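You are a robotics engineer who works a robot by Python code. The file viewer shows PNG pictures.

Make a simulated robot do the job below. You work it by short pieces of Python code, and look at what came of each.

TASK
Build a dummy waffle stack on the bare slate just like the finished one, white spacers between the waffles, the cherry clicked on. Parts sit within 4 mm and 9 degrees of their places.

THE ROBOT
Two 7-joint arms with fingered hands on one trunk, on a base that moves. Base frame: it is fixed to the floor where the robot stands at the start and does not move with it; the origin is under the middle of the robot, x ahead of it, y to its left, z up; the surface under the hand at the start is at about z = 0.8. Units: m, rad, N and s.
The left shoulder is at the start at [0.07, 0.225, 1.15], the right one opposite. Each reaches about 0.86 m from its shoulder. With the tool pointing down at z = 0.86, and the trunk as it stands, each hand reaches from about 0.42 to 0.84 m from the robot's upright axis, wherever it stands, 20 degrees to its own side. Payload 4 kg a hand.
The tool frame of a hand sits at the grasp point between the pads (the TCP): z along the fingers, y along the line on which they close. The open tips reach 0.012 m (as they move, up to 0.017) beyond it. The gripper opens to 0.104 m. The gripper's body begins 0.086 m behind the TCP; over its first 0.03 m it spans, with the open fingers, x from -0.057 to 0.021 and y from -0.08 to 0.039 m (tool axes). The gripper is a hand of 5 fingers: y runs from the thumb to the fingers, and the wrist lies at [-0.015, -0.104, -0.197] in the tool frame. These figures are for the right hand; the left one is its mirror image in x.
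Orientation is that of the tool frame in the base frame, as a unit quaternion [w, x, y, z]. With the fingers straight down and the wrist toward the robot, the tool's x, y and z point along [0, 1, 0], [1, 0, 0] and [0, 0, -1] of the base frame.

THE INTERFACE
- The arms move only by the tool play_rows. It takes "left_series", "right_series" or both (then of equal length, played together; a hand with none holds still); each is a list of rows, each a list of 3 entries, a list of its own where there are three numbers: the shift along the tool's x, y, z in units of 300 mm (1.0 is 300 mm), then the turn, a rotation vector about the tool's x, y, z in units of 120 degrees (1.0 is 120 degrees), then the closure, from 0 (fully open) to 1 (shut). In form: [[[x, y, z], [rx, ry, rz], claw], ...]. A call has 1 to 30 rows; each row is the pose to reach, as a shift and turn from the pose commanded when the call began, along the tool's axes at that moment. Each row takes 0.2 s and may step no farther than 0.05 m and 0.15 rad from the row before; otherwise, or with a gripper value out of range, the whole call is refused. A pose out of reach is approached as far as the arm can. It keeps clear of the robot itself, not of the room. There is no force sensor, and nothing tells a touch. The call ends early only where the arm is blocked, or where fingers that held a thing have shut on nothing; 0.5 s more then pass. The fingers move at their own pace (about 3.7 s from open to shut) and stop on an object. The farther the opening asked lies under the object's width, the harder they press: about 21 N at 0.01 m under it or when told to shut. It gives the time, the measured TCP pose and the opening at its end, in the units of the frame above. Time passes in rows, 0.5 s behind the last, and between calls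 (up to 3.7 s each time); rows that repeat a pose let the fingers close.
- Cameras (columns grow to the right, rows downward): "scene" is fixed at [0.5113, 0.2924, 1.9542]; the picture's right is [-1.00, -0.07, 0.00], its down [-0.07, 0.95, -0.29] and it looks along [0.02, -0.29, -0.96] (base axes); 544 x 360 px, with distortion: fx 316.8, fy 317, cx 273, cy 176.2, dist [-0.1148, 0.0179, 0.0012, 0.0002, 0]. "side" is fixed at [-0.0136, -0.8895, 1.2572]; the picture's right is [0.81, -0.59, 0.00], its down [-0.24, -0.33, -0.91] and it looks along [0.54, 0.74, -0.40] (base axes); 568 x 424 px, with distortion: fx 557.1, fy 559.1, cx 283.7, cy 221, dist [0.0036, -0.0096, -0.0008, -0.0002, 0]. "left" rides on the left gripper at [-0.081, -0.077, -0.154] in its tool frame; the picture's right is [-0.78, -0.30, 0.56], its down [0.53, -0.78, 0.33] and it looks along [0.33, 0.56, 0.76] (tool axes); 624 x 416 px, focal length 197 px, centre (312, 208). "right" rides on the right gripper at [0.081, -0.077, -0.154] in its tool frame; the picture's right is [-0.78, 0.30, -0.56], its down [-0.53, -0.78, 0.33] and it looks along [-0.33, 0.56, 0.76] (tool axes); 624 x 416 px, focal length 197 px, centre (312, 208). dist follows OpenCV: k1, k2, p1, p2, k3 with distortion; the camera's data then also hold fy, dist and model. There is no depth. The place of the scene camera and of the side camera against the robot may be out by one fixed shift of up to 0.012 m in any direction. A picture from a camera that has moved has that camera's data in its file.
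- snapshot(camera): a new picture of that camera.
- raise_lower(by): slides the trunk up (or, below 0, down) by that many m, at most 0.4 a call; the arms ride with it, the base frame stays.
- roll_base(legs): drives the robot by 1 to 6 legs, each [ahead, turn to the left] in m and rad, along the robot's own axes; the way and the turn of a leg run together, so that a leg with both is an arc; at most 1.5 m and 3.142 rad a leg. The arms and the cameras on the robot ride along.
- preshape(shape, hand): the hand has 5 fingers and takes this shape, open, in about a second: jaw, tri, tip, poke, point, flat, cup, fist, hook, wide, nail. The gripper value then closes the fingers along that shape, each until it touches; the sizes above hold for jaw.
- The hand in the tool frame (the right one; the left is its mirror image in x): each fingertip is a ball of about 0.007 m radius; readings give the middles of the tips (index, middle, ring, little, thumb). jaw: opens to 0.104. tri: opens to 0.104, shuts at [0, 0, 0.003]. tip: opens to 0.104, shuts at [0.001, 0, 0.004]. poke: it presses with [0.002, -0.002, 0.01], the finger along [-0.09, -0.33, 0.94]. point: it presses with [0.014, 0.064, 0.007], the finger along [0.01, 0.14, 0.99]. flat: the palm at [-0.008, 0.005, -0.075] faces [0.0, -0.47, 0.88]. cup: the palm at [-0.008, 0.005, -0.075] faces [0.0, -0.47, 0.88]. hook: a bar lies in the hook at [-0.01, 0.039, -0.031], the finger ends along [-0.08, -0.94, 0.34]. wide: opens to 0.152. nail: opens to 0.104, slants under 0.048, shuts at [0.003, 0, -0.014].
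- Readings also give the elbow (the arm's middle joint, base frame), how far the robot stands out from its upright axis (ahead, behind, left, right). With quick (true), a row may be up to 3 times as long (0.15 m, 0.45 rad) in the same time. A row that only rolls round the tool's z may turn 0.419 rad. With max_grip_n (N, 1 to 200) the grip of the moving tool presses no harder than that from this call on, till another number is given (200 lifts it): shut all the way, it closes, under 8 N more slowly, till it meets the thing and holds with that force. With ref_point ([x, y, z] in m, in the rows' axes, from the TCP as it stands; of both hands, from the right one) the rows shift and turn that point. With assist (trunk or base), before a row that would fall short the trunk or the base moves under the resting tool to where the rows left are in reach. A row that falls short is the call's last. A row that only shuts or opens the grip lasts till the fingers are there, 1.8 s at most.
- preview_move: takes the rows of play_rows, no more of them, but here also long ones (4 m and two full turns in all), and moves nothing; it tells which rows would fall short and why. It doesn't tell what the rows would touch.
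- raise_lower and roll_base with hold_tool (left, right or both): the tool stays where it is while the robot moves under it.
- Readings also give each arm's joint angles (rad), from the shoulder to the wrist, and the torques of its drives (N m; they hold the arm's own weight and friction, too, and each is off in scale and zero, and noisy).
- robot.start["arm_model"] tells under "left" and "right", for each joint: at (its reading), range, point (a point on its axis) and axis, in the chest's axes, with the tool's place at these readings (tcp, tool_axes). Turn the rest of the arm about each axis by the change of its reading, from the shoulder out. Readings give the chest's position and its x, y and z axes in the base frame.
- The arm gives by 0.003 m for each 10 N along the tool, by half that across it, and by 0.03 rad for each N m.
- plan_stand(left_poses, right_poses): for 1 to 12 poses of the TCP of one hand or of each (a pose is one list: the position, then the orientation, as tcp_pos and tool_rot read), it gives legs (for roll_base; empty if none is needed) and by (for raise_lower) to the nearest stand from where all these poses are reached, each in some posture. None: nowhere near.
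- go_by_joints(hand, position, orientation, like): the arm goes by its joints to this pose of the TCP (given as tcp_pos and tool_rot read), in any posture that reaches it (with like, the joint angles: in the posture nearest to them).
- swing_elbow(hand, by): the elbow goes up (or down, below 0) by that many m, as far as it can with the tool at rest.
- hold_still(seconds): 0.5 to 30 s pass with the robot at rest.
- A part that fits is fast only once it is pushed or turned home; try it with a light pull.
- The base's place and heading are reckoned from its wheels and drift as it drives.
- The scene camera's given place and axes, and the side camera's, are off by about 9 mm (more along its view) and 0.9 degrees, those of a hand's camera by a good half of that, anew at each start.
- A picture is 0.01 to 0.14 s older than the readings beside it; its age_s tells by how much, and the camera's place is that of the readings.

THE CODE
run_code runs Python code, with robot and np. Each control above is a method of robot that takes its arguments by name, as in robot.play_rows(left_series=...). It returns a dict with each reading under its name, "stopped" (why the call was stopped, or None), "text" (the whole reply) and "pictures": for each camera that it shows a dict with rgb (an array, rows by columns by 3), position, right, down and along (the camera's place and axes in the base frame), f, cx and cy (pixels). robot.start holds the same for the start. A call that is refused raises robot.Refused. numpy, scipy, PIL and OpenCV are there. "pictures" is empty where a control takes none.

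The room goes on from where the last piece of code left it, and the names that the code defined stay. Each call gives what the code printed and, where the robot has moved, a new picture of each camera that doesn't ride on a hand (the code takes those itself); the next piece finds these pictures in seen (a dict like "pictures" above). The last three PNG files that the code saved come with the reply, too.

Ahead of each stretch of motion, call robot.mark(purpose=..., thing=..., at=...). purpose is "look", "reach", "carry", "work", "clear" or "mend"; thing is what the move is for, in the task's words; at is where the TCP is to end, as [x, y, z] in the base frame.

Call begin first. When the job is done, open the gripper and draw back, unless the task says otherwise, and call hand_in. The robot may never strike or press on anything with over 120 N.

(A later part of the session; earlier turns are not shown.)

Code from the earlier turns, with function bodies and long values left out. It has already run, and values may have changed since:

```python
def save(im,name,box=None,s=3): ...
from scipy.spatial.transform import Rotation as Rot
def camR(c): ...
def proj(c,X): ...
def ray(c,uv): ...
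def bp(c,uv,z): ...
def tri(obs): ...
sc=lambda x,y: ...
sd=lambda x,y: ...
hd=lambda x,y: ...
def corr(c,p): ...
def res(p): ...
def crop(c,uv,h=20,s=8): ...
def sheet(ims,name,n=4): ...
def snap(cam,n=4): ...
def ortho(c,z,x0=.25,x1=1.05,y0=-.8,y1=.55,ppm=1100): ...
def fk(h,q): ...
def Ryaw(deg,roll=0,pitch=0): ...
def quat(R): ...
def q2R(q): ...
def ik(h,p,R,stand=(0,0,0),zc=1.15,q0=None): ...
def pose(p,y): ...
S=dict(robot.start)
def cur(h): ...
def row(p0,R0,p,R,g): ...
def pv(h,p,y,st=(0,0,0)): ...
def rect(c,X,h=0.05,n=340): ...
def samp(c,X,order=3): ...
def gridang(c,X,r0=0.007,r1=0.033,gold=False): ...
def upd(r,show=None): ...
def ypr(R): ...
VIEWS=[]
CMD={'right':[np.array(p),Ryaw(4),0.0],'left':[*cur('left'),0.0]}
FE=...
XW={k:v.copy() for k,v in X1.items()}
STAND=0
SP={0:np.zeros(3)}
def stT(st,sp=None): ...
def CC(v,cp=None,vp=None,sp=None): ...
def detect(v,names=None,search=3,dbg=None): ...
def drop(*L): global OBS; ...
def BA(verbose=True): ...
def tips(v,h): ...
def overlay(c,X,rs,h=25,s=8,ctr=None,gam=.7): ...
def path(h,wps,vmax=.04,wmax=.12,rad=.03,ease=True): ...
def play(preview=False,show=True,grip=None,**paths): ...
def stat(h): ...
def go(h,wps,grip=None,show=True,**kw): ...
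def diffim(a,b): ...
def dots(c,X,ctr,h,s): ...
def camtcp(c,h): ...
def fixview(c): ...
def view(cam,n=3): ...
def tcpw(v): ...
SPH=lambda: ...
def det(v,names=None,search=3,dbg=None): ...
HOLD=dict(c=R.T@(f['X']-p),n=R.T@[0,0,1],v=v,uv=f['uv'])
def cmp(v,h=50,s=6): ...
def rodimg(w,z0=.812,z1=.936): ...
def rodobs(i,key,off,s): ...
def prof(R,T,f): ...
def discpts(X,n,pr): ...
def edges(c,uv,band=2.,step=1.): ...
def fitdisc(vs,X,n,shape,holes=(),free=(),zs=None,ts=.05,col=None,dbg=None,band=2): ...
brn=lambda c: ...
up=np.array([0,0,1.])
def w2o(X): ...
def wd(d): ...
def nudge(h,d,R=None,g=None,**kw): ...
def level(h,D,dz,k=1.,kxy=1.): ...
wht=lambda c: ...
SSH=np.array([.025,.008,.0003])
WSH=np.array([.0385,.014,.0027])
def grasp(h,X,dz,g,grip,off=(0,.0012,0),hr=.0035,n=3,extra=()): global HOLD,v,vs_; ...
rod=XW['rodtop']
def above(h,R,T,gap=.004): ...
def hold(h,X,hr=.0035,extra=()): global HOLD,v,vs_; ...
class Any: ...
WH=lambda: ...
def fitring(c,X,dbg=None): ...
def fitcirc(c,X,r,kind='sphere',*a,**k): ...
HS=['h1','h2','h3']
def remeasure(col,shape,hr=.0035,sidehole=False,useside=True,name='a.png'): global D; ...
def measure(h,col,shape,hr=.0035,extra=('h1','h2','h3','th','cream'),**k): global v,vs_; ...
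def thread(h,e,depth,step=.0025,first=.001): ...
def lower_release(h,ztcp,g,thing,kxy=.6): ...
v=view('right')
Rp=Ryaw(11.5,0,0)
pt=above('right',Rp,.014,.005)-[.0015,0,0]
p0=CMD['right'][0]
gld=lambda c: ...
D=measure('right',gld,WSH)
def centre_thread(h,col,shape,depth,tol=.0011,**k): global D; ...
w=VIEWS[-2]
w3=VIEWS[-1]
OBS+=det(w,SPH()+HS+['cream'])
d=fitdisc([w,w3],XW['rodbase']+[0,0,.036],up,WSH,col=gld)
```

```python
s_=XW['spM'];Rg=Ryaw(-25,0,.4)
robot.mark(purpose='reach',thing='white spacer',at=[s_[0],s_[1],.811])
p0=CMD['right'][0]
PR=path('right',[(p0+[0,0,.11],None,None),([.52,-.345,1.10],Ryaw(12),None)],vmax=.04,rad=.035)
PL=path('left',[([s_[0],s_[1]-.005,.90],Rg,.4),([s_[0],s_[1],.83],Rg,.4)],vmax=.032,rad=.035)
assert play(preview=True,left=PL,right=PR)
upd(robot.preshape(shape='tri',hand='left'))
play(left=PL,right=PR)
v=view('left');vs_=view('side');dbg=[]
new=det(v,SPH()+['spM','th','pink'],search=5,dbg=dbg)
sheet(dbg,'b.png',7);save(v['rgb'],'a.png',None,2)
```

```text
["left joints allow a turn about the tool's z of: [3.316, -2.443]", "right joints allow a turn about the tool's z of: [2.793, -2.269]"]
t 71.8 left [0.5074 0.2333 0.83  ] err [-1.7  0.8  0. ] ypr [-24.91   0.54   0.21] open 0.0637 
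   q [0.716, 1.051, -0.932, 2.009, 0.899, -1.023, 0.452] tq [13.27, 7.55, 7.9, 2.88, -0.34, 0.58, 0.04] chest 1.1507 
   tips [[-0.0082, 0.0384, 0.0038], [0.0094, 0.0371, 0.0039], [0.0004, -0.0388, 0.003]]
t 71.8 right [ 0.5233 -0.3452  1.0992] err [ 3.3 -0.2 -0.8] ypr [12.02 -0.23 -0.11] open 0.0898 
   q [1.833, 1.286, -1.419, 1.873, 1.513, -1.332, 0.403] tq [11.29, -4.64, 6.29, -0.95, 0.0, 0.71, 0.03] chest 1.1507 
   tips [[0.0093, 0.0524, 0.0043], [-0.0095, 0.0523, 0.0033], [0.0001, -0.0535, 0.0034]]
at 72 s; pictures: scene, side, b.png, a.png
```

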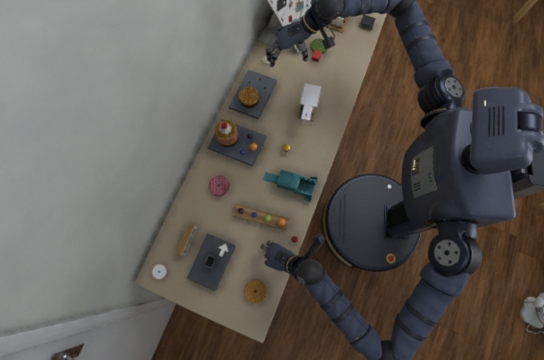

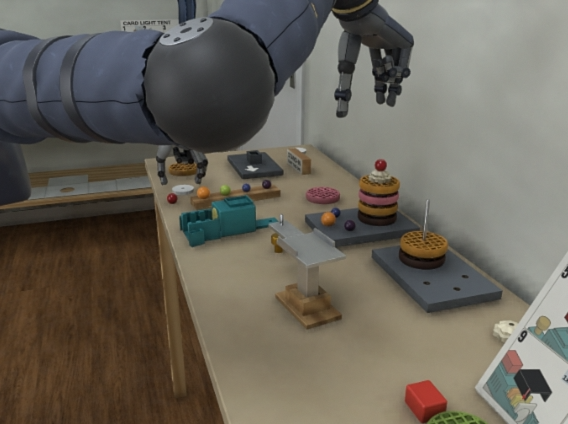

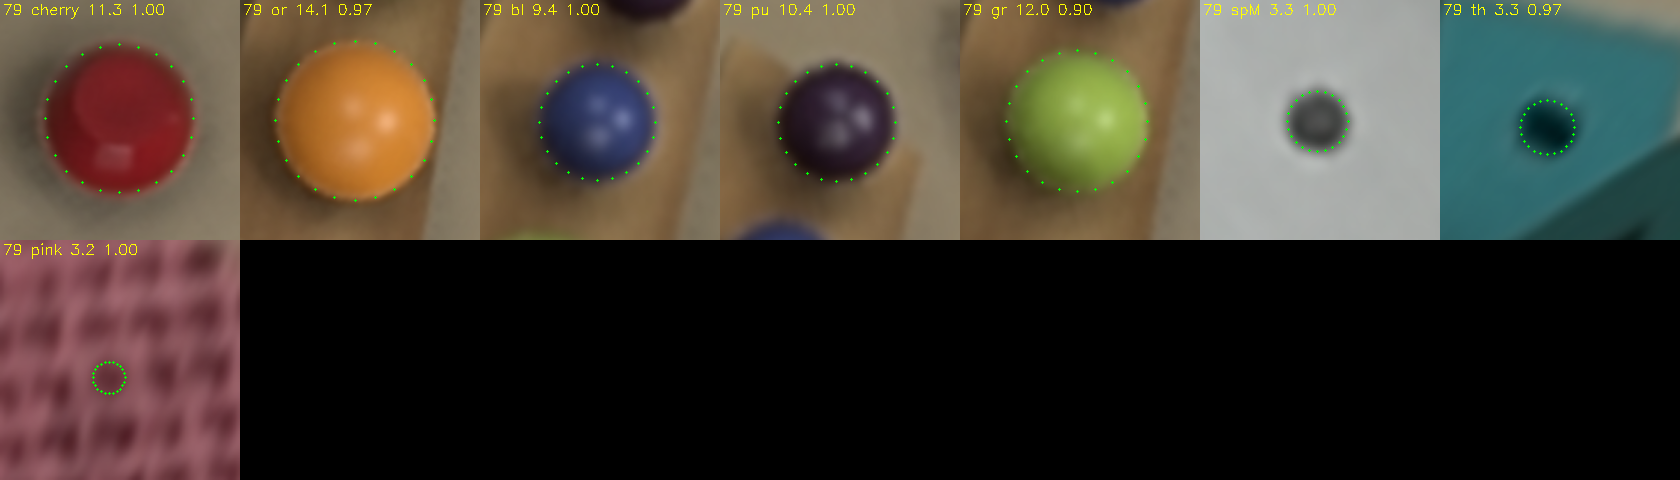

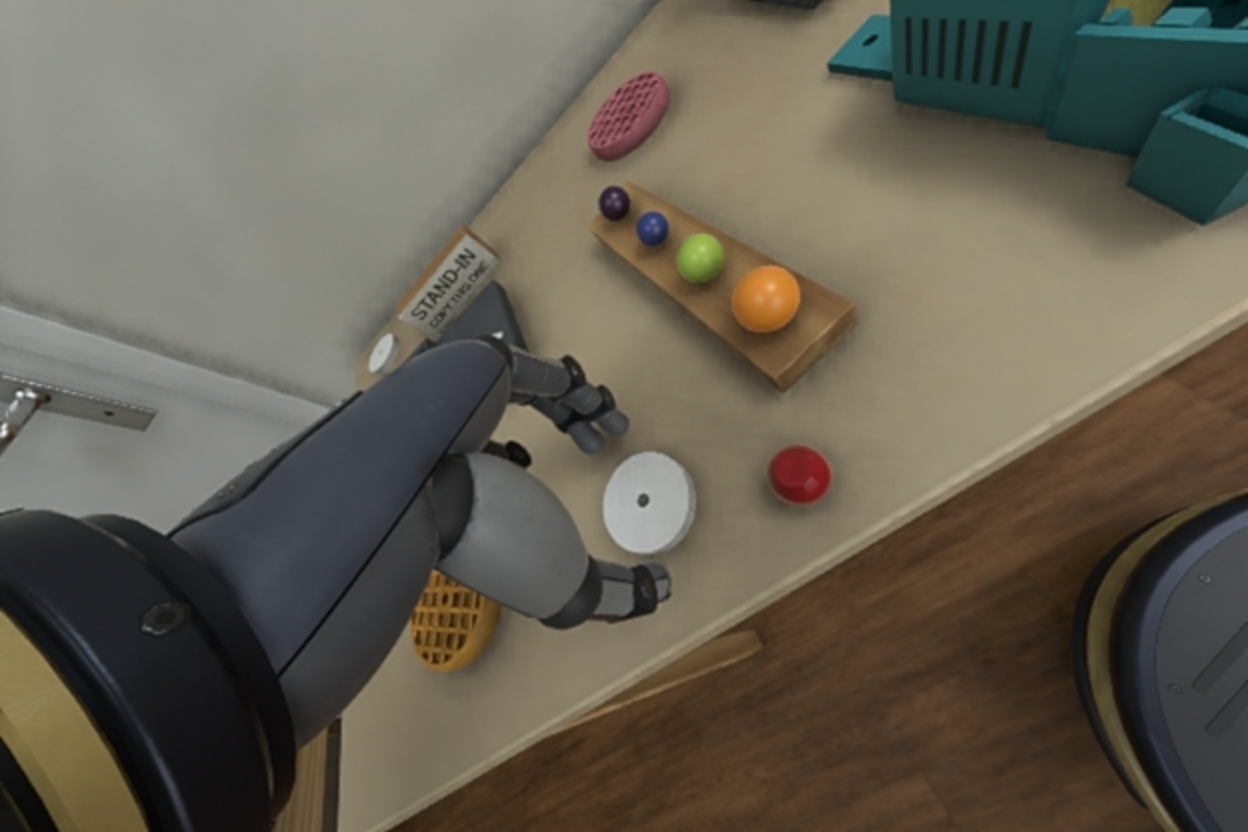

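```python
OBS+=[o for o in new if o['k']!='pink'];BA(['spM','cherry']);vch=v
FE.pop('spM');CMD['left'][2]=.43
grasp('left',XW['spM'],.0010,1.0,5,off=(0,-.001,0),n=4,extra=['th'])
print(ypr(tcpw(v)[1]))
sheet([crop(v,(312,245),50,6),crop(VIEWS[52],(312,245),50,6)[:,::-1],crop(v,proj(CC(v),XW['cherry'])[0],25,12)],'a.png',3)
```

```text
scene [-2.8 -1.2 15.3 -8.1 -8.   1.9] [4.6 3.5 1.8 2.8 3.9 1.5]
side [  0.9   7.8 -14.1   9.1  -1.6  -0.2] [1.  1.  0.8 1.  0.9 1. ]
left [ 2.7  0.3  6.7  8.8 -5.3 -6.8] [0.6 0.6 0.7 1.7 1.8 1.3]
right [ 3.1  4.9 -4.2 -4.8 -0.7 -9.8] [0.4 0.3 0.5 0.7 0.8 0.6]
vp 72 [-0.7  0.5 -0.2 -0.3  0.3  0.7] n 7
vp 74 [ 0.2 -0.4 -0.2 -0.9 -0.3  0.3] n 7
vp 77 [-0.2  0.3 -0.1  0.2  0.3  0.1] n 6
vp 79 [-0.  -0.   0.2 -0.4 -0.3  0.3] n 7
stands {0: array([0., 0., 0.])}
outl []
spM [0.5092 0.2327 0.8091] [0.5 0.5 0.6]
cherry [0.4568 0.1796 0.8115] [0.4 0.5 0.6]
["left joints allow a turn about the tool's z of: [3.316, -1.396]"]
t 75.0 left [0.5139 0.2303 0.8119] err [ 1.9 -1.2  2.6] ypr [-25.     0.1    0.06] open 0.0429 
   q [0.689, 1.023, -0.944, 1.967, 0.862, -0.984, 0.447] tq [10.34, 7.45, 5.86, 2.19, -0.28, 0.01, 0.04] chest 1.1507 
   tips [[-0.0092, 0.0262, 0.0044], [0.0092, 0.027, 0.0031], [0.0, -0.0324, 0.0036]]
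tcp [0.513  0.2308 0.8122] wanted [0.5101 0.2323 0.8101]
moved [ 1.7 -1.2  0. ] in hand [-0.0003 -0.0023  0.0031] 0.003313485453950979 1.0
[-24.92   0.07   0.04]
at 75 s; pictures: scene, side, a.png
```

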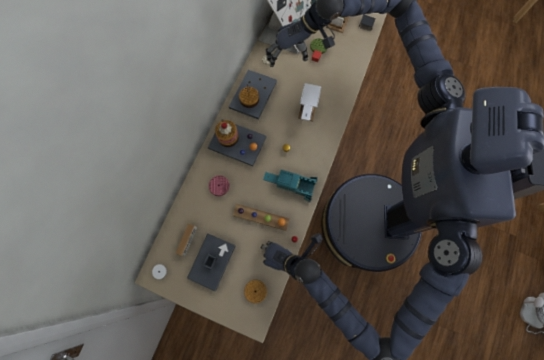

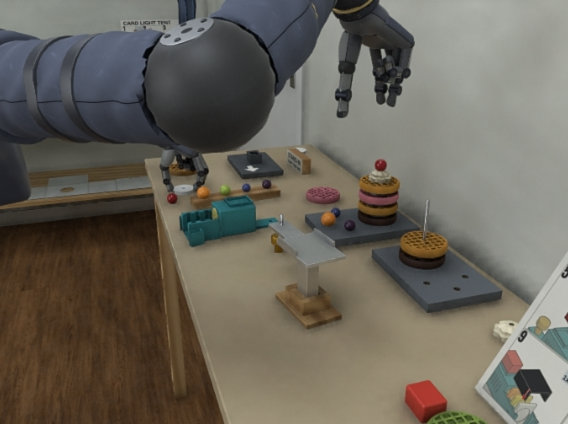

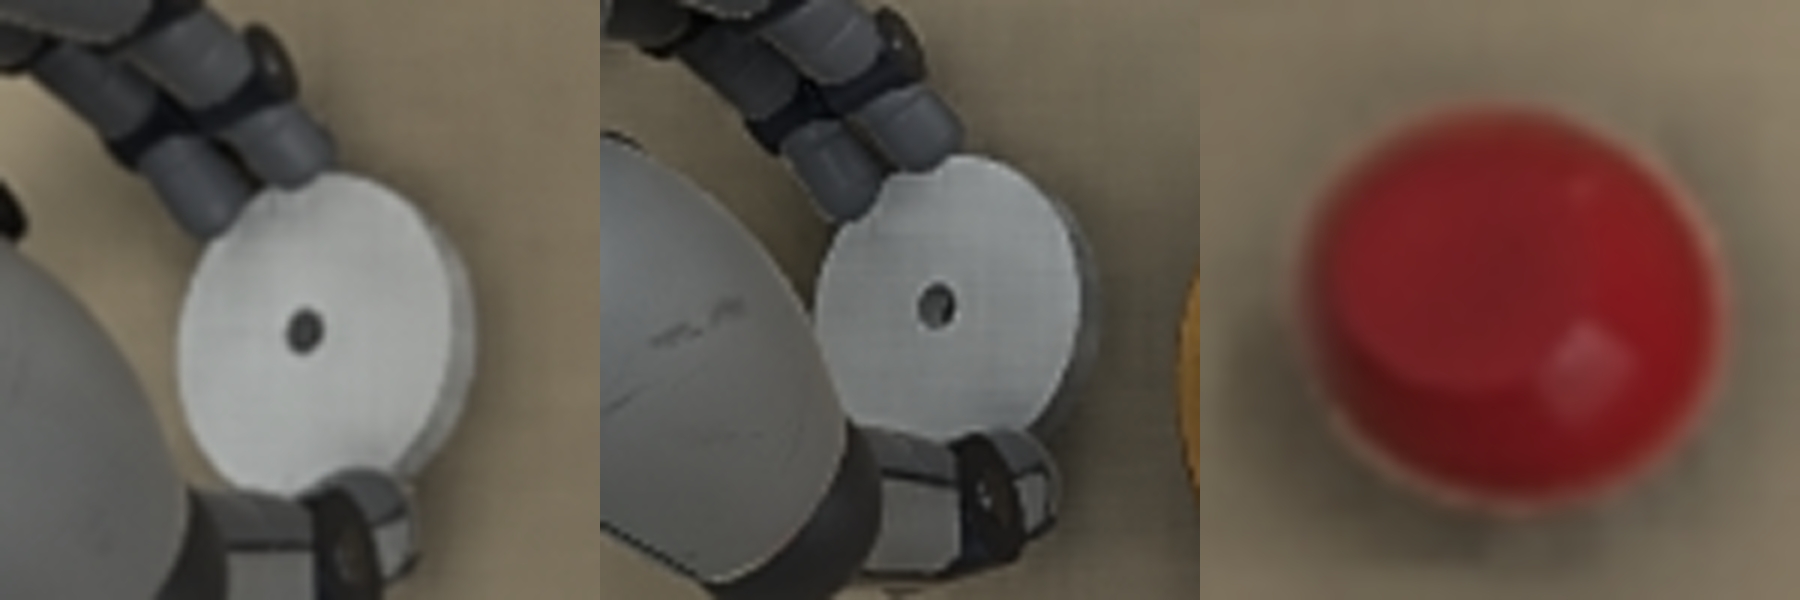

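```python
robot.mark(purpose='carry',thing='white spacer',at=[rod[0],rod[1],0.866])
p0,R0,g=CMD['left']
play(left=[(p0+[0,0,z],R0,g) for z in (.003,.009,.018,.031,.047,.063,.077,.087,.09)])
v=view('left');OBS+=det(v,SPH()+['th']);BA(False)
p,R=tcpw(v);f=fitcirc(CC(v),p+R@HOLD['c'],.0035,'hole',4);print(f['uv']-HOLD['uv'])
sheet(cmp(v),'a.png',3)
w=view('right');OBS+=det(w,SPH()+HS+['th']);BA(False)
st=(.123,-.0186,-.3)
for k,x in {'rod':([.667,-.354,.98],-55),'rodlow':([.667,-.354,.865],-55),'rod40':([.667,-.354,.98],-40),'spF':([.925,.33,.812],5),'spFup':([.925,.33,.9],5),'goldL':([.58,.367,.815],0)}.items(): print(k,pv('left',*x,st)['text'].split('\n')[0][:200])
```

```text
["left joints allow a turn about the tool's z of: [3.316, -2.443]"]
t 77.1 left [0.5106 0.2305 0.8991] err [-1.4 -1.  -0.2] ypr [-24.91   0.51   0.05] open 0.0427 
   q [0.85, 1.065, -0.881, 2.063, 1.026, -1.171, 0.452] tq [13.78, 7.15, 7.71, 1.97, -0.3, 0.57, 0.06] chest 1.1523 
   tips [[-0.0092, 0.0262, 0.0044], [0.0092, 0.027, 0.0031], [0.0, -0.0324, 0.0036]]
[0.0692 0.0655]
rod every row is in reach
rodlow every row is in reach
rod40 every row is in reach
spF every row is in reach
spFup every row is in reach
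goldL every row is in reach
at 77 s; pictures: scene, side, a.png
```

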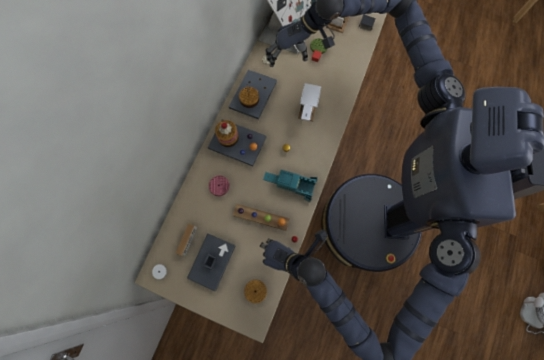

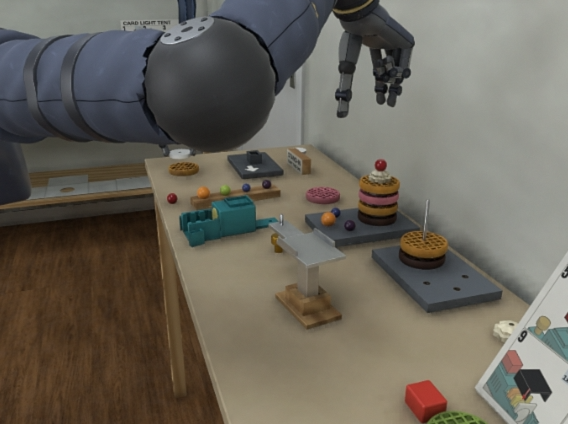

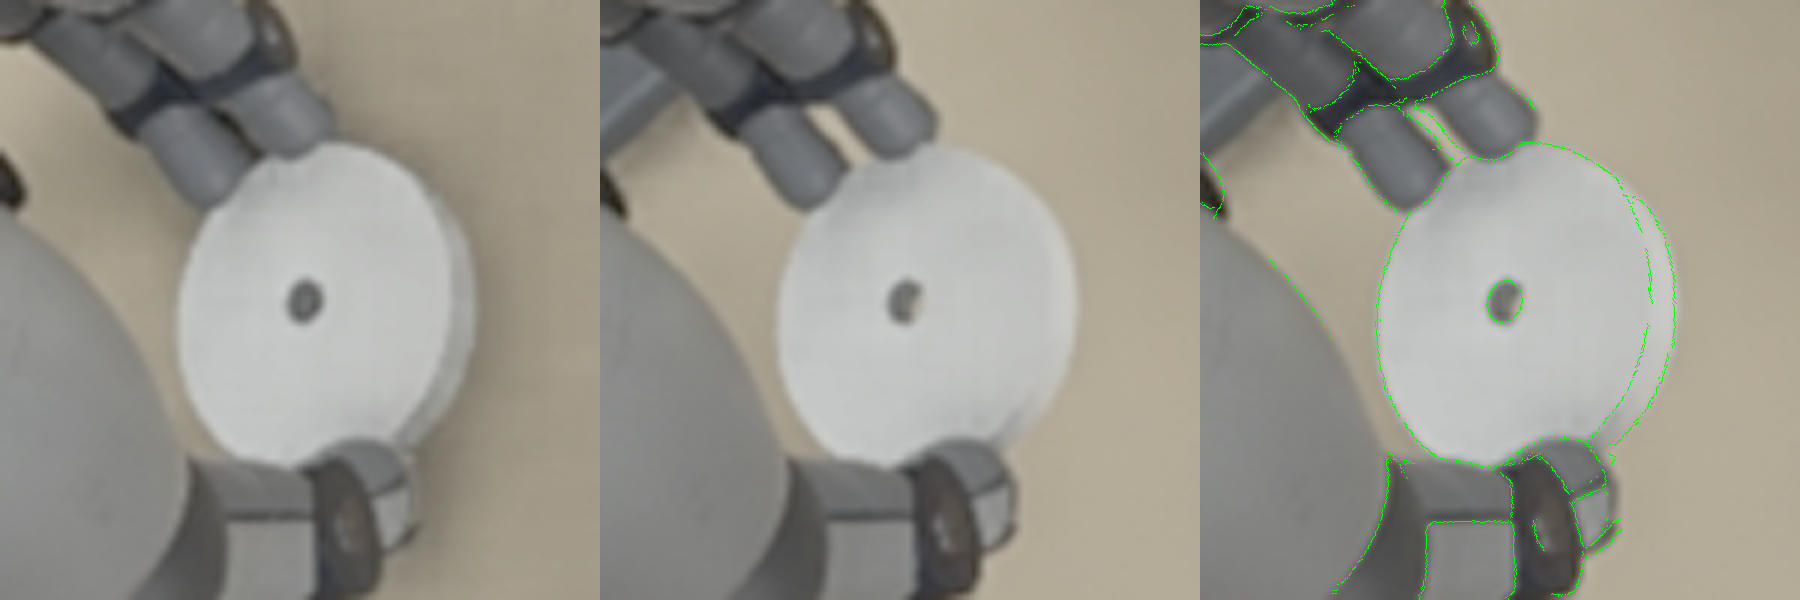

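```python
def roll(legs):
    global STAND
    c0=np.array(S['chest position']);a0=np.arctan2(S['chest axes'][0][1],S['chest axes'][0][0])
    r=upd(robot.roll_base(legs=legs));print(S['robot x, y, heading'],S['chest position'],S['chest axes'],r['stopped'])
    c1=np.array(S['chest position']);a1=np.arctan2(S['chest axes'][0][1],S['chest axes'][0][0]);Rb=Rot.from_euler('z',a1-a0).as_matrix()
    for h in CMD:
        CMD[h][0]=Rb@(CMD[h][0]-c0*[1,1,0])+c1*[1,1,0];CMD[h][1]=Rb@CMD[h][1];stat(h)
    SP[STAND+1]=SP[STAND].copy();STAND+=1
roll([[.125,-.30]])
v=view('left');w=view('right');dbg=[]
new=det(v,SPH(),search=9,dbg=dbg)+det(w,SPH(),search=9,dbg=dbg)
sheet(dbg,'b.png',7);save(np.hstack([v['rgb'],w['rgb']]),'a.png',None,1.5)
```

```text
[0.1232, -0.0189, -0.298] [0.1197, -0.0175, 1.153] [[0.9565, -0.2919, 0.0005], [0.2919, 0.9565, -0.0004], [-0.0004, 0.0005, 1.0]] None
t 79.1 right [ 0.5186 -0.5007  1.0986] err [ 2.1 -2.3 -1.4] ypr [-5.11 -0.25 -0.07] open 0.0898 
   q [1.829, 1.286, -1.419, 1.873, 1.513, -1.328, 0.403] tq [10.97, -4.17, 6.2, -0.44, -0.13, 0.71, 0.09] chest 1.153 
   tips [[0.0093, 0.0524, 0.0043], [-0.0095, 0.0523, 0.0033], [0.0001, -0.0535, 0.0034]]
t 79.1 left [0.6769 0.0543 0.8994] err [-0.2 -1.1  0.1] ypr [-41.74   0.57   0.13] open 0.0427 
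   q [0.85, 1.063, -0.883, 2.059, 1.026, -1.171, 0.45] tq [14.21, 5.83, 7.82, 2.0, -0.4, 0.68, 0.08] chest 1.153 
   tips [[-0.0092, 0.0262, 0.0044], [0.0092, 0.027, 0.0031], [0.0, -0.0324, 0.0036]]
at 79 s; pictures: scene, side, b.png, a.png
```

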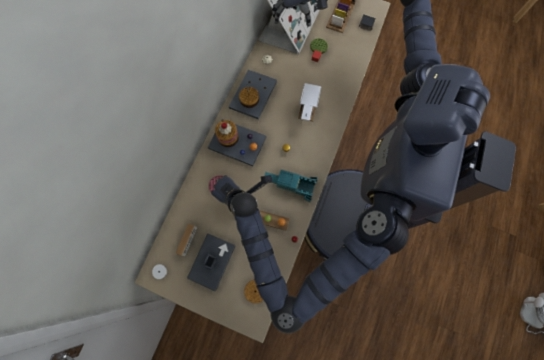

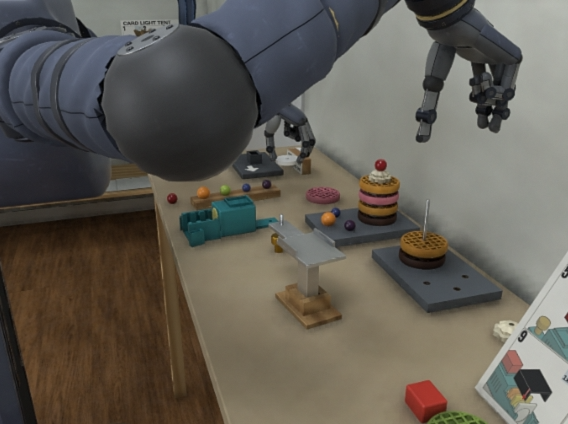

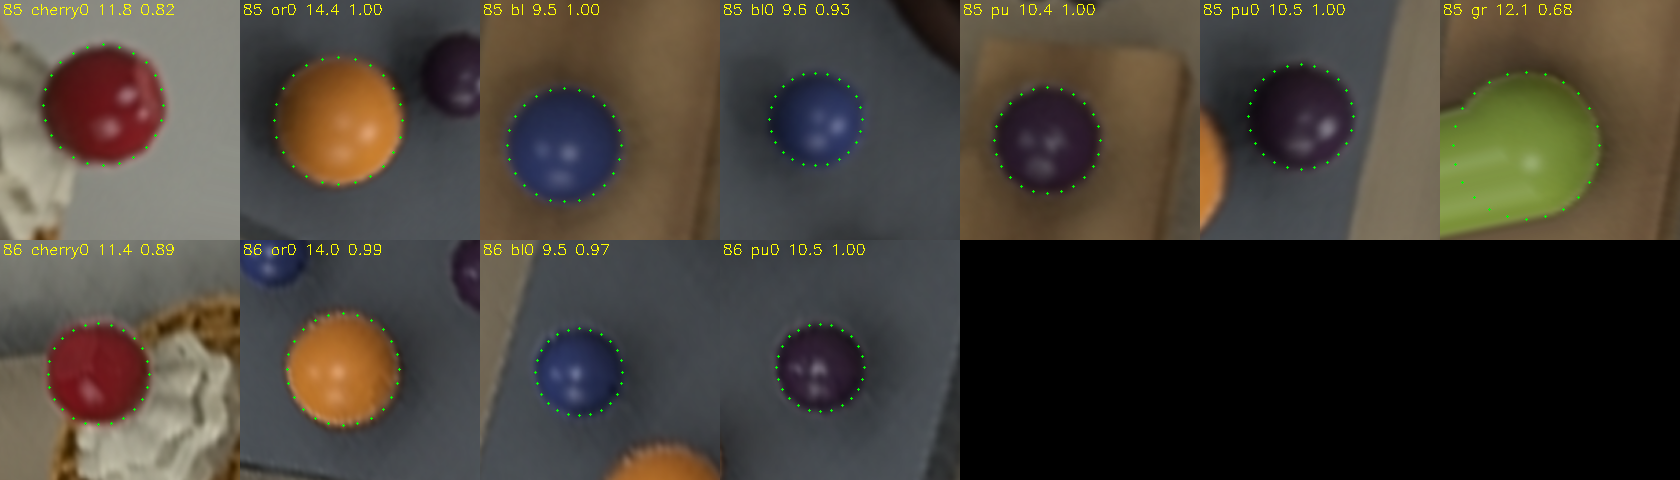

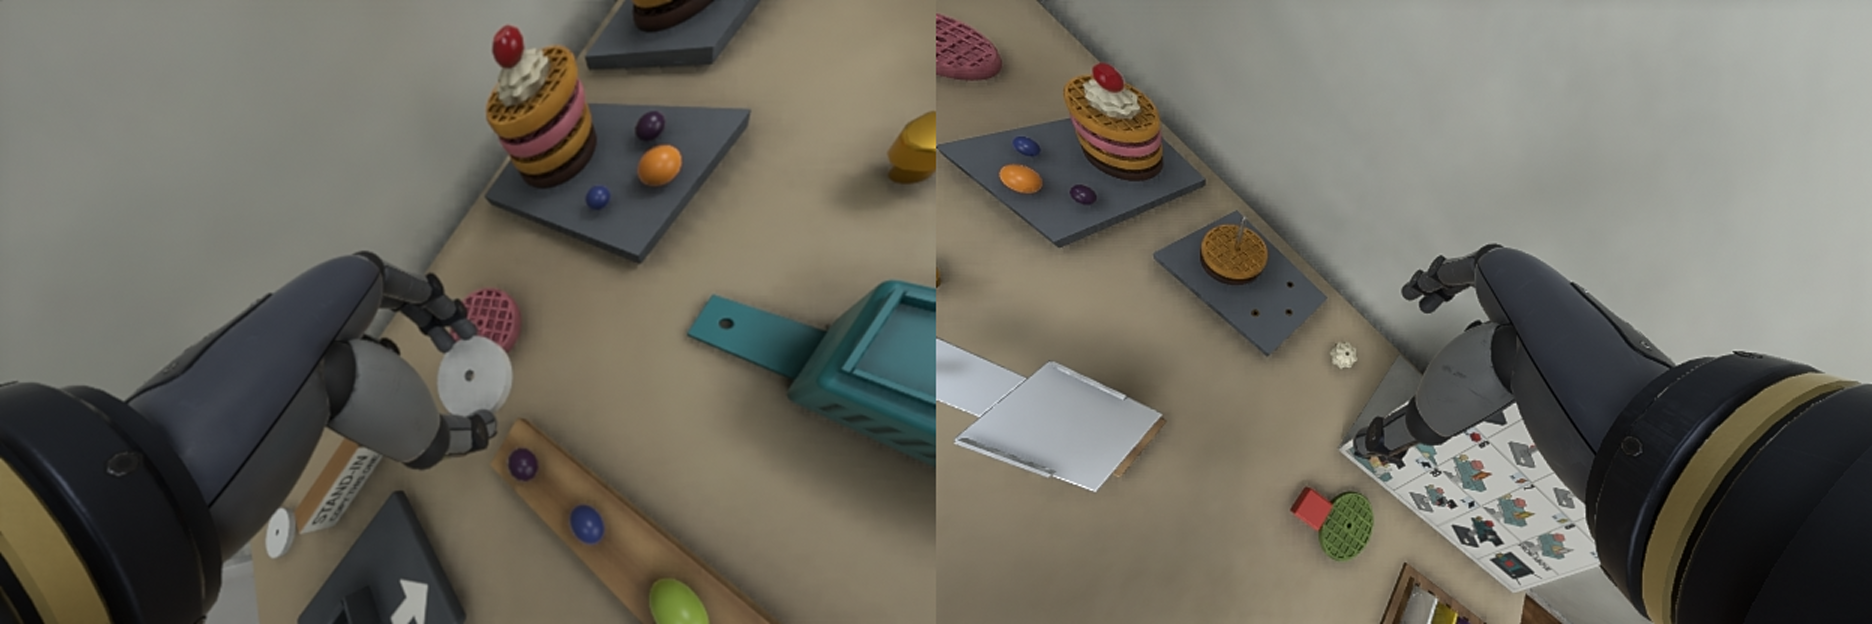

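```python
OBS+=[o for o in new if o['k']!='gr'];BA(False)
OBS+=det(v,['th','spF'])+det(w,HS+['cream']);BA(['rodtop','spF','pink'])
Rp=Ryaw(-50,0,.1);pt=above('left',Rp,.008,.006)
go('left',[([.635,-.06,.965],Ryaw(-45,0,.2),None),([.635,-.24,.972],Rp,None),(pt+[0,0,.024],Rp,None),(pt,Rp,None)],vmax=.028,rad=.02)
D=measure('left',WH(),SSH,sidehole=True)
save(v['rgb'],'b.png',None,2)
```

```text
scene [-3.  -1.1 16.1 -7.8 -7.9  1.8] [4.6 3.5 1.8 2.8 3.9 1.5]
side [  0.9   7.9 -13.7   9.2  -1.5  -0.5] [0.9 1.  0.8 1.  0.9 1. ]
left [ 2.9  0.8  7.  10.  -5.1 -7.4] [0.5 0.5 0.6 1.3 1.5 1. ]
right [ 3.3  4.9 -4.2 -4.7 -1.  -9.7] [0.4 0.3 0.5 0.7 0.7 0.6]
vp 83 [-0.2  0.6  0.1 -0.4 -0.4  0.3] n 7
vp 84 [-0.4 -0.7  0.5  0.5  1.  -0.3] n 11
vp 85 [ 0.  -0.2 -0.2  0.2 -0.1 -0.3] n 7
vp 86 [-0.   0.2  0.3  0.9 -0.3  0.6] n 8
stands {0: array([0., 0., 0.]), 1: array([ 0.0027, -0.0007, -0.0101])}
outl []
rodtop [ 0.6671 -0.3544  0.9279] [0.4 0.3 1.6]
spF [0.9232 0.3299 0.8093] [1.4 1.3 0.6]
pink [0.7468 0.005  0.8152] [0.5 0.5 0.5]
["left joints allow a turn about the tool's z of: [1.047, -0.873]"]
t 83.4 left [ 0.6713 -0.3511  0.9428] err [ 1.7 -1.6 -2.2] ypr [-49.87   0.07   0.15] open 0.0427 
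   q [1.381, -0.084, -1.297, 1.084, 0.922, -1.183, 0.583] tq [21.56, -1.84, 6.88, 2.02, -0.52, 0.63, -0.01] chest 1.153 
   tips [[-0.0092, 0.0262, 0.0044], [0.0092, 0.027, 0.0031], [0.0, -0.0324, 0.0036]]
res [('h1', [0.1, 0.1]), ('h2', [-0.0, 0.0]), ('h3', [-0.0, 0.2]), ('cream', [0.0, -0.1])]
tri [-0.22 -1.32  4.73] [array([-0.2, -0.2]), array([-0.1,  0.1])]
n lm 4 tcp-cmd [ 0.5 -1.4 -1.7] hole shift px [0.15 0.09]
bottom-rodtop: hand [-0.1  -1.21  4.24] both [-0.31 -1.19  4.59] tilt [-1.1 -0.5] sg [0.17 0.11 0.2 ]
at 83 s; pictures: scene, side, a.png, b.png
```

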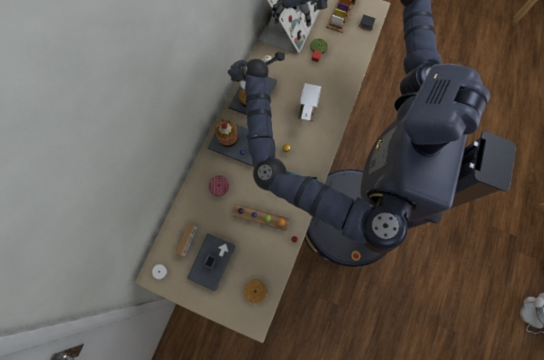

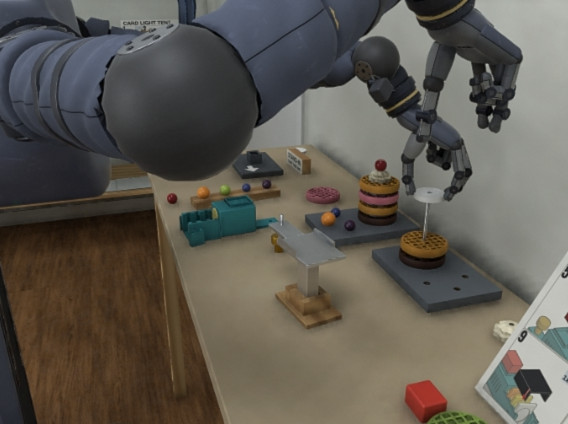

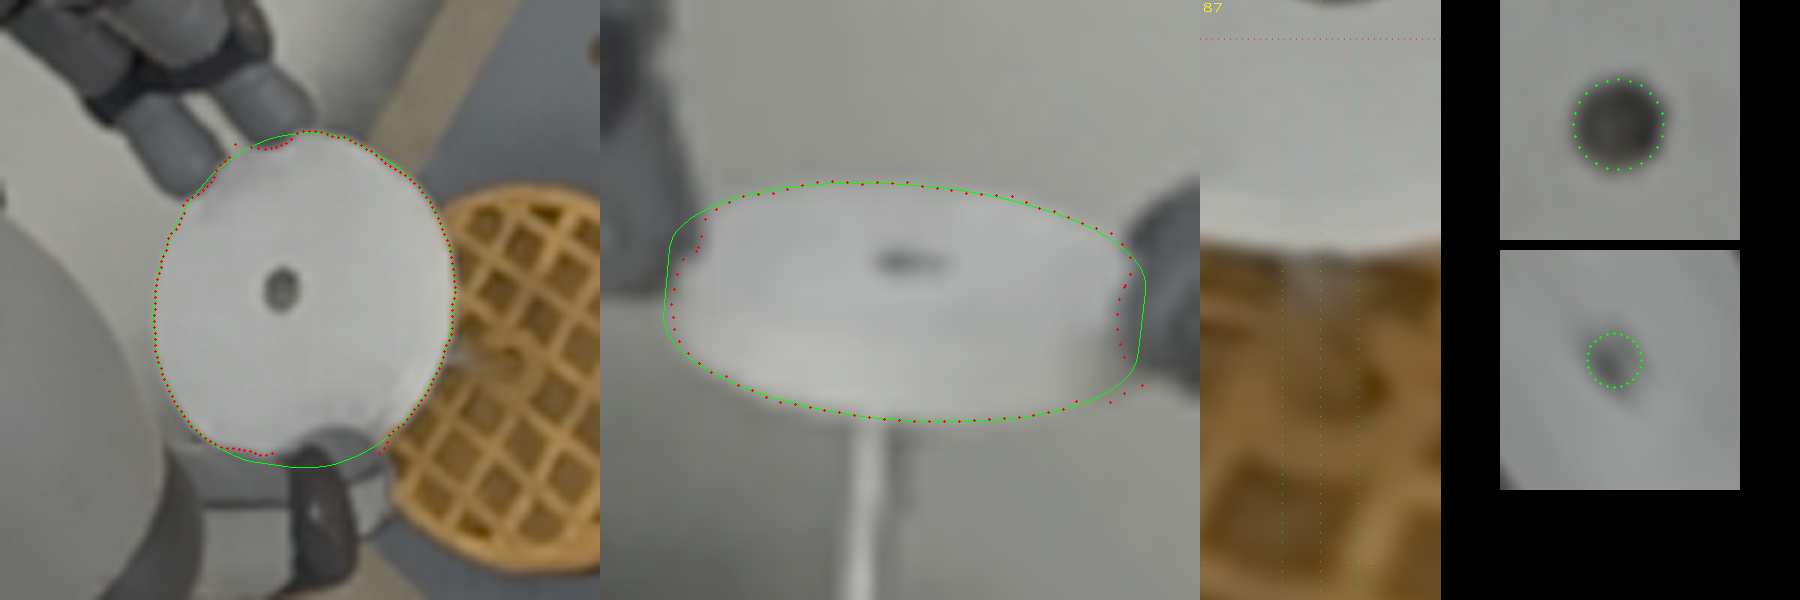

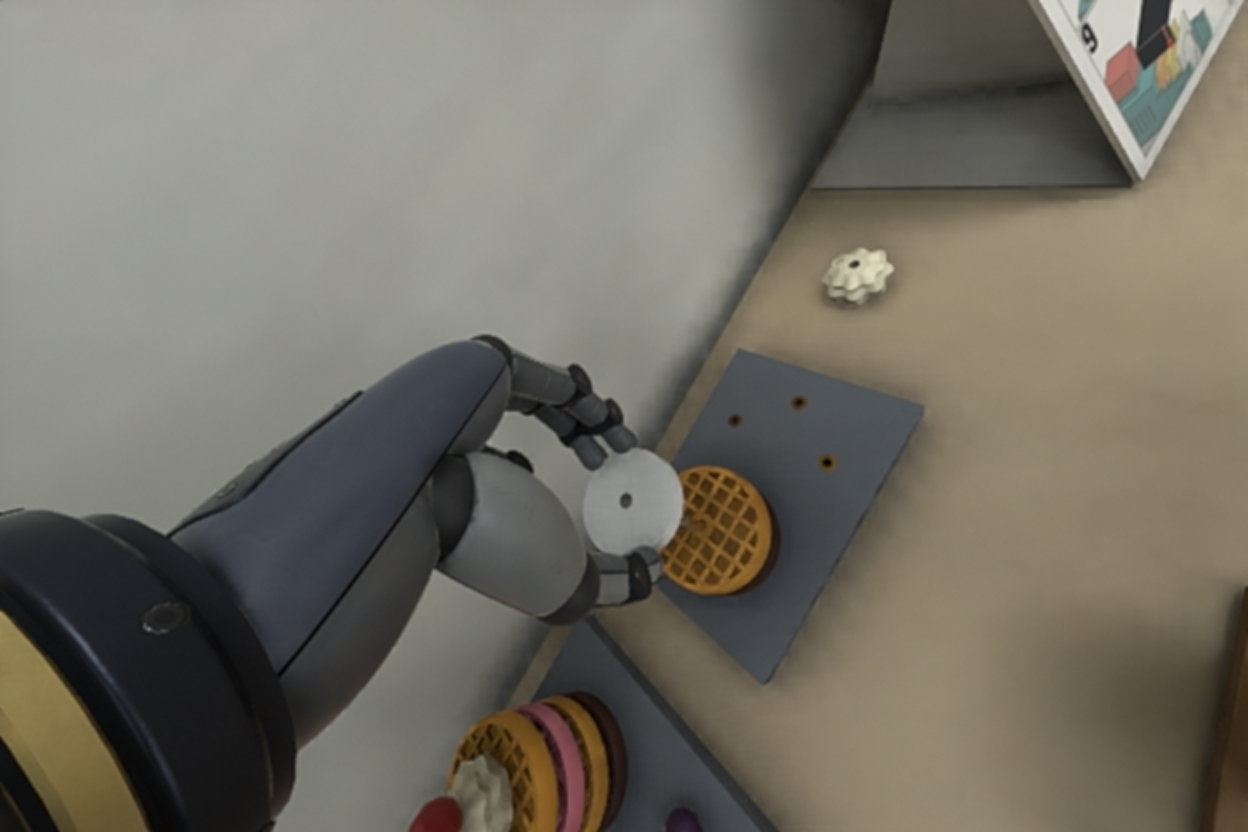

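```python
def centre_thread(h,col,shape,depth,tol=.0011,**k):
    global D
    for it in range(4):
        e=D['B']-XW['rodtop']
        if np.hypot(*e[:2])<tol and e[2]<.0035: break
        if it==3: print('not centred');return False
        nudge(h,[-e[0]*.9,-e[1]*.9,min(0,.0017-e[2])],show=False);D=measure(h,col(),shape,**k)
    k.pop('sidehole',None);thread(h,e*.8,depth);D=measure(h,col(),shape,**k);return True
centre_thread('left',WH,SSH,.009,sidehole=True)
```

```text
["left joints allow a turn about the tool's z of: [1.047, -0.873]"]
res [('h1', [0.1, 0.1]), ('h2', [0.0, 0.1]), ('h3', [0.0, 0.1]), ('cream', [-0.0, -0.0])]
tri [-0.27 -0.48  1.59] [array([0.3, 0.3]), array([ 0.2, -0.1])]
n lm 4 tcp-cmd [ 1.  -2.2 -2. ] hole shift px [0.15 0.09]
bottom-rodtop: hand [ 0.49 -0.71  1.08] both [ 0.35 -0.67  1.29] tilt [-1.1 -0.3] sg [0.16 0.11 0.2 ]
["left joints allow a turn about the tool's z of: [1.047, -0.873]"]
t 85.3 left [ 0.6713 -0.3499  0.9317] err [ 1.7 -2.  -1.4] ypr [-49.87   0.11   0.04] open 0.0427 
   q [1.459, -0.059, -1.466, 1.089, 1.045, -1.084, 0.651] tq [21.24, 0.34, 7.56, 0.97, -0.65, 0.48, 0.09] chest 1.1523 
   tips [[-0.0092, 0.0262, 0.0044], [0.0092, 0.027, 0.0031], [0.0, -0.0324, 0.0036]]
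res [('h1', [-0.0, -0.0]), ('h2', [-0.0, 0.0]), ('h3', [0.1, 0.2]), ('cream', [-0.2, 0.1])]
n lm 4 tcp-cmd [ 1.2 -1.7 -0.4] hole shift px [0.25 0.04]
bottom-rodtop: hand [ 0.44  0.37 -6.36] both [ 0.87  0.32 -6.83] tilt [-1.5 -0.2] sg [0.18 0.11 0.23]
at 85 s; pictures: scene, side, a.png
```

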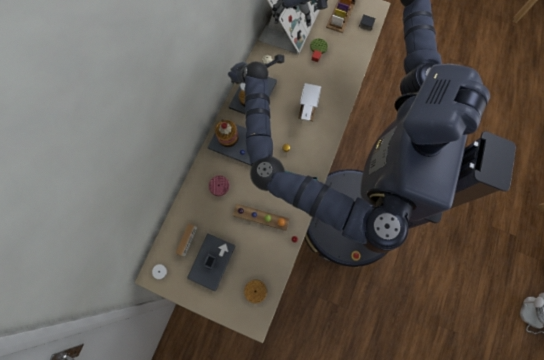

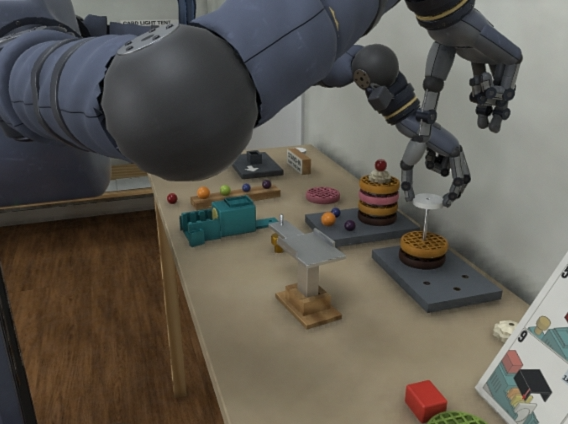

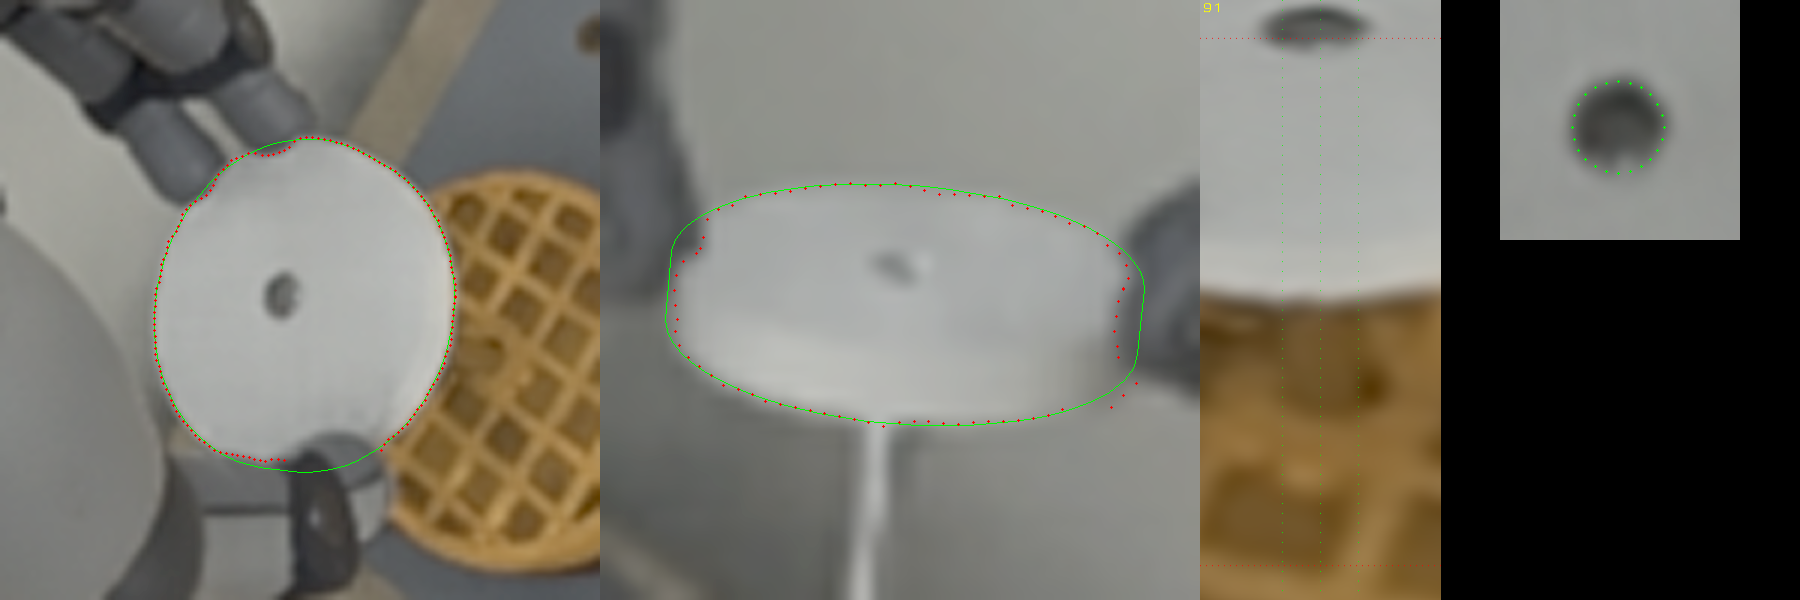

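```python
lower_release('left',.868,.38,'white spacer')
def seated(h,top,shape,col,grid=False):
    w=VIEWS[-2];w3=VIEWS[-1];OBS.extend(det(w,SPH()+HS+[k for k in['cream'] if k in FE]));BA(False)
    d=fitdisc([w,w3],XW['rodbase']+[0,0,top],up,shape,col=col);print('seated',(d['X']-XW['rodbase'])*1e3,np.degrees(d['n'][:2]),gridang(CC(w),d['X'],.008,.025) if grid else '')
seated('left',.044,SSH,wht)
```

```text
["left joints allow a turn about the tool's z of: [0.873, -0.873]"]
t 87.3 left [ 0.6693 -0.35    0.8662] err [ 0.2 -1.9 -2.2] ypr [-49.87   0.15  -0.07] open 0.042 
   q [1.347, -0.07, -1.508, 1.054, 0.956, -0.993, 0.668] tq [20.76, -1.24, 6.45, 1.4, -0.28, 0.3, 0.03] chest 1.1523 
   tips [[-0.0092, 0.0262, 0.0044], [0.0092, 0.027, 0.0031], [0.0011, -0.0313, 0.003]]
["left joints allow a turn about the tool's z of: [0.873, -0.873]"]
t 88.8 left [ 0.6691 -0.3497  0.8661] err [ 0.  -1.6 -2.3] ypr [-49.76   0.07   0.15] open 0.0644 
   q [1.347, -0.07, -1.508, 1.054, 0.956, -0.995, 0.67] tq [22.19, -1.52, 7.53, 1.24, -0.46, 0.54, 0.04] chest 1.1523 
   tips [[-0.009, 0.0387, 0.0045], [0.0093, 0.0387, 0.0042], [0.0, -0.0411, 0.0025]]
seated [-1.0716  0.4391 44.6949] [-0.9643  0.1915]
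at 89 s; pictures: scene, side, a.png
```

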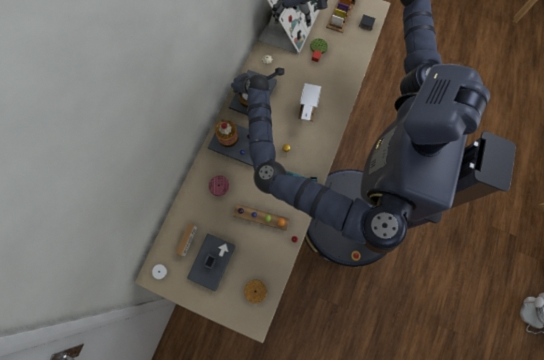

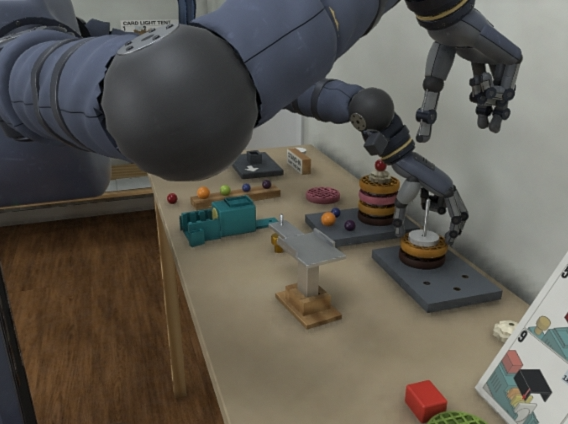

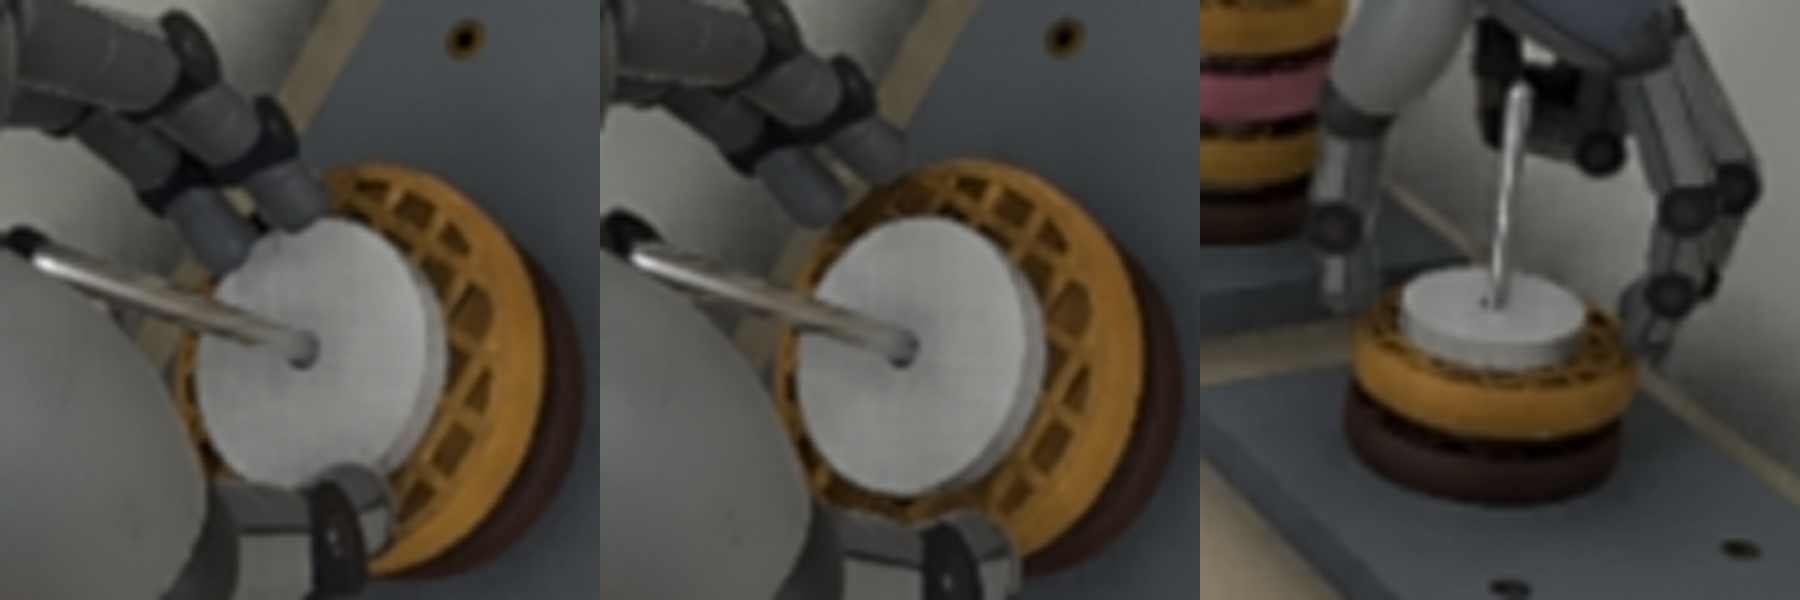

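```python
s_=w2o(XW['pink']);Rg=Ryaw(-25,0,0);p0=CMD['left'][0]
robot.mark(purpose='reach',thing='pink waffle',at=[s_[0],s_[1],.813])
go('left',[(p0+[0,0,.115],None,.25),([.66,-.2,.99],Ryaw(-42),.12),([s_[0]-.01,s_[1]-.02,.96],Rg,.12),([s_[0],s_[1],.88],Rg,.12),([s_[0],s_[1],.832],Rg,.12)],vmax=.04,rad=.028)
v=view('left');dbg=[]
OBS+=det(v,SPH()+['pink','th'],dbg=dbg);BA(['pink']);print(tcpw(v)[0],gridang(CC(v),XW['pink'],.007,.025))
sheet(dbg,'b.png',7);save(v['rgb'],'a.png',None,2)
```

```text
["left joints allow a turn about the tool's z of: [3.142, -2.618]"]
t 92.8 left [0.7438 0.0114 0.8305] err [-0.1 -0.6 -1.5] ypr [-25.     0.04   0.16] open 0.0914 
   q [1.295, 0.887, -1.588, 1.78, 0.812, -0.962, 0.991] tq [17.58, 2.4, 8.63, 0.57, -0.71, 0.45, 0.07] chest 1.1521 
   tips [[-0.0095, 0.0519, 0.004], [0.0097, 0.0531, 0.0035], [0.0003, -0.0539, 0.0036]]
scene [-3.  -1.  15.8 -7.7 -7.8  1.6] [4.6 3.5 1.8 2.8 3.9 1.4]
side [  1.1   7.9 -13.9   9.2  -1.8  -0.5] [0.9 1.  0.8 1.  0.9 1. ]
left [ 2.8  0.8  6.8  9.6 -4.9 -7.5] [0.5 0.4 0.6 1.1 1.4 0.9]
right [ 3.4  4.9 -4.3 -4.7 -1.1 -9.9] [0.4 0.3 0.5 0.6 0.6 0.5]
vp 89 [-0.4  0.1 -0.1  0.2  0.4 -0.3] n 4
vp 91 [ 0.2  0.3 -0.1  0.5 -0.2  0.4] n 4
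vp 94 [ 0.1  0.1  0.  -0.  -0.  -0.2] n 4
vp 96 [-0.1  0.1  0.3 -0.   0.  -0.2] n 2
stands {0: array([0., 0., 0.]), 1: array([ 0.0027, -0.0001, -0.0107])}
outl []
pink [0.7464 0.0048 0.8152] [0.5 0.4 0.5]
[0.7458 0.0045 0.8309] (np.float64(8.0), np.float64(89.8))
at 93 s; pictures: scene, side, b.png, a.png
```

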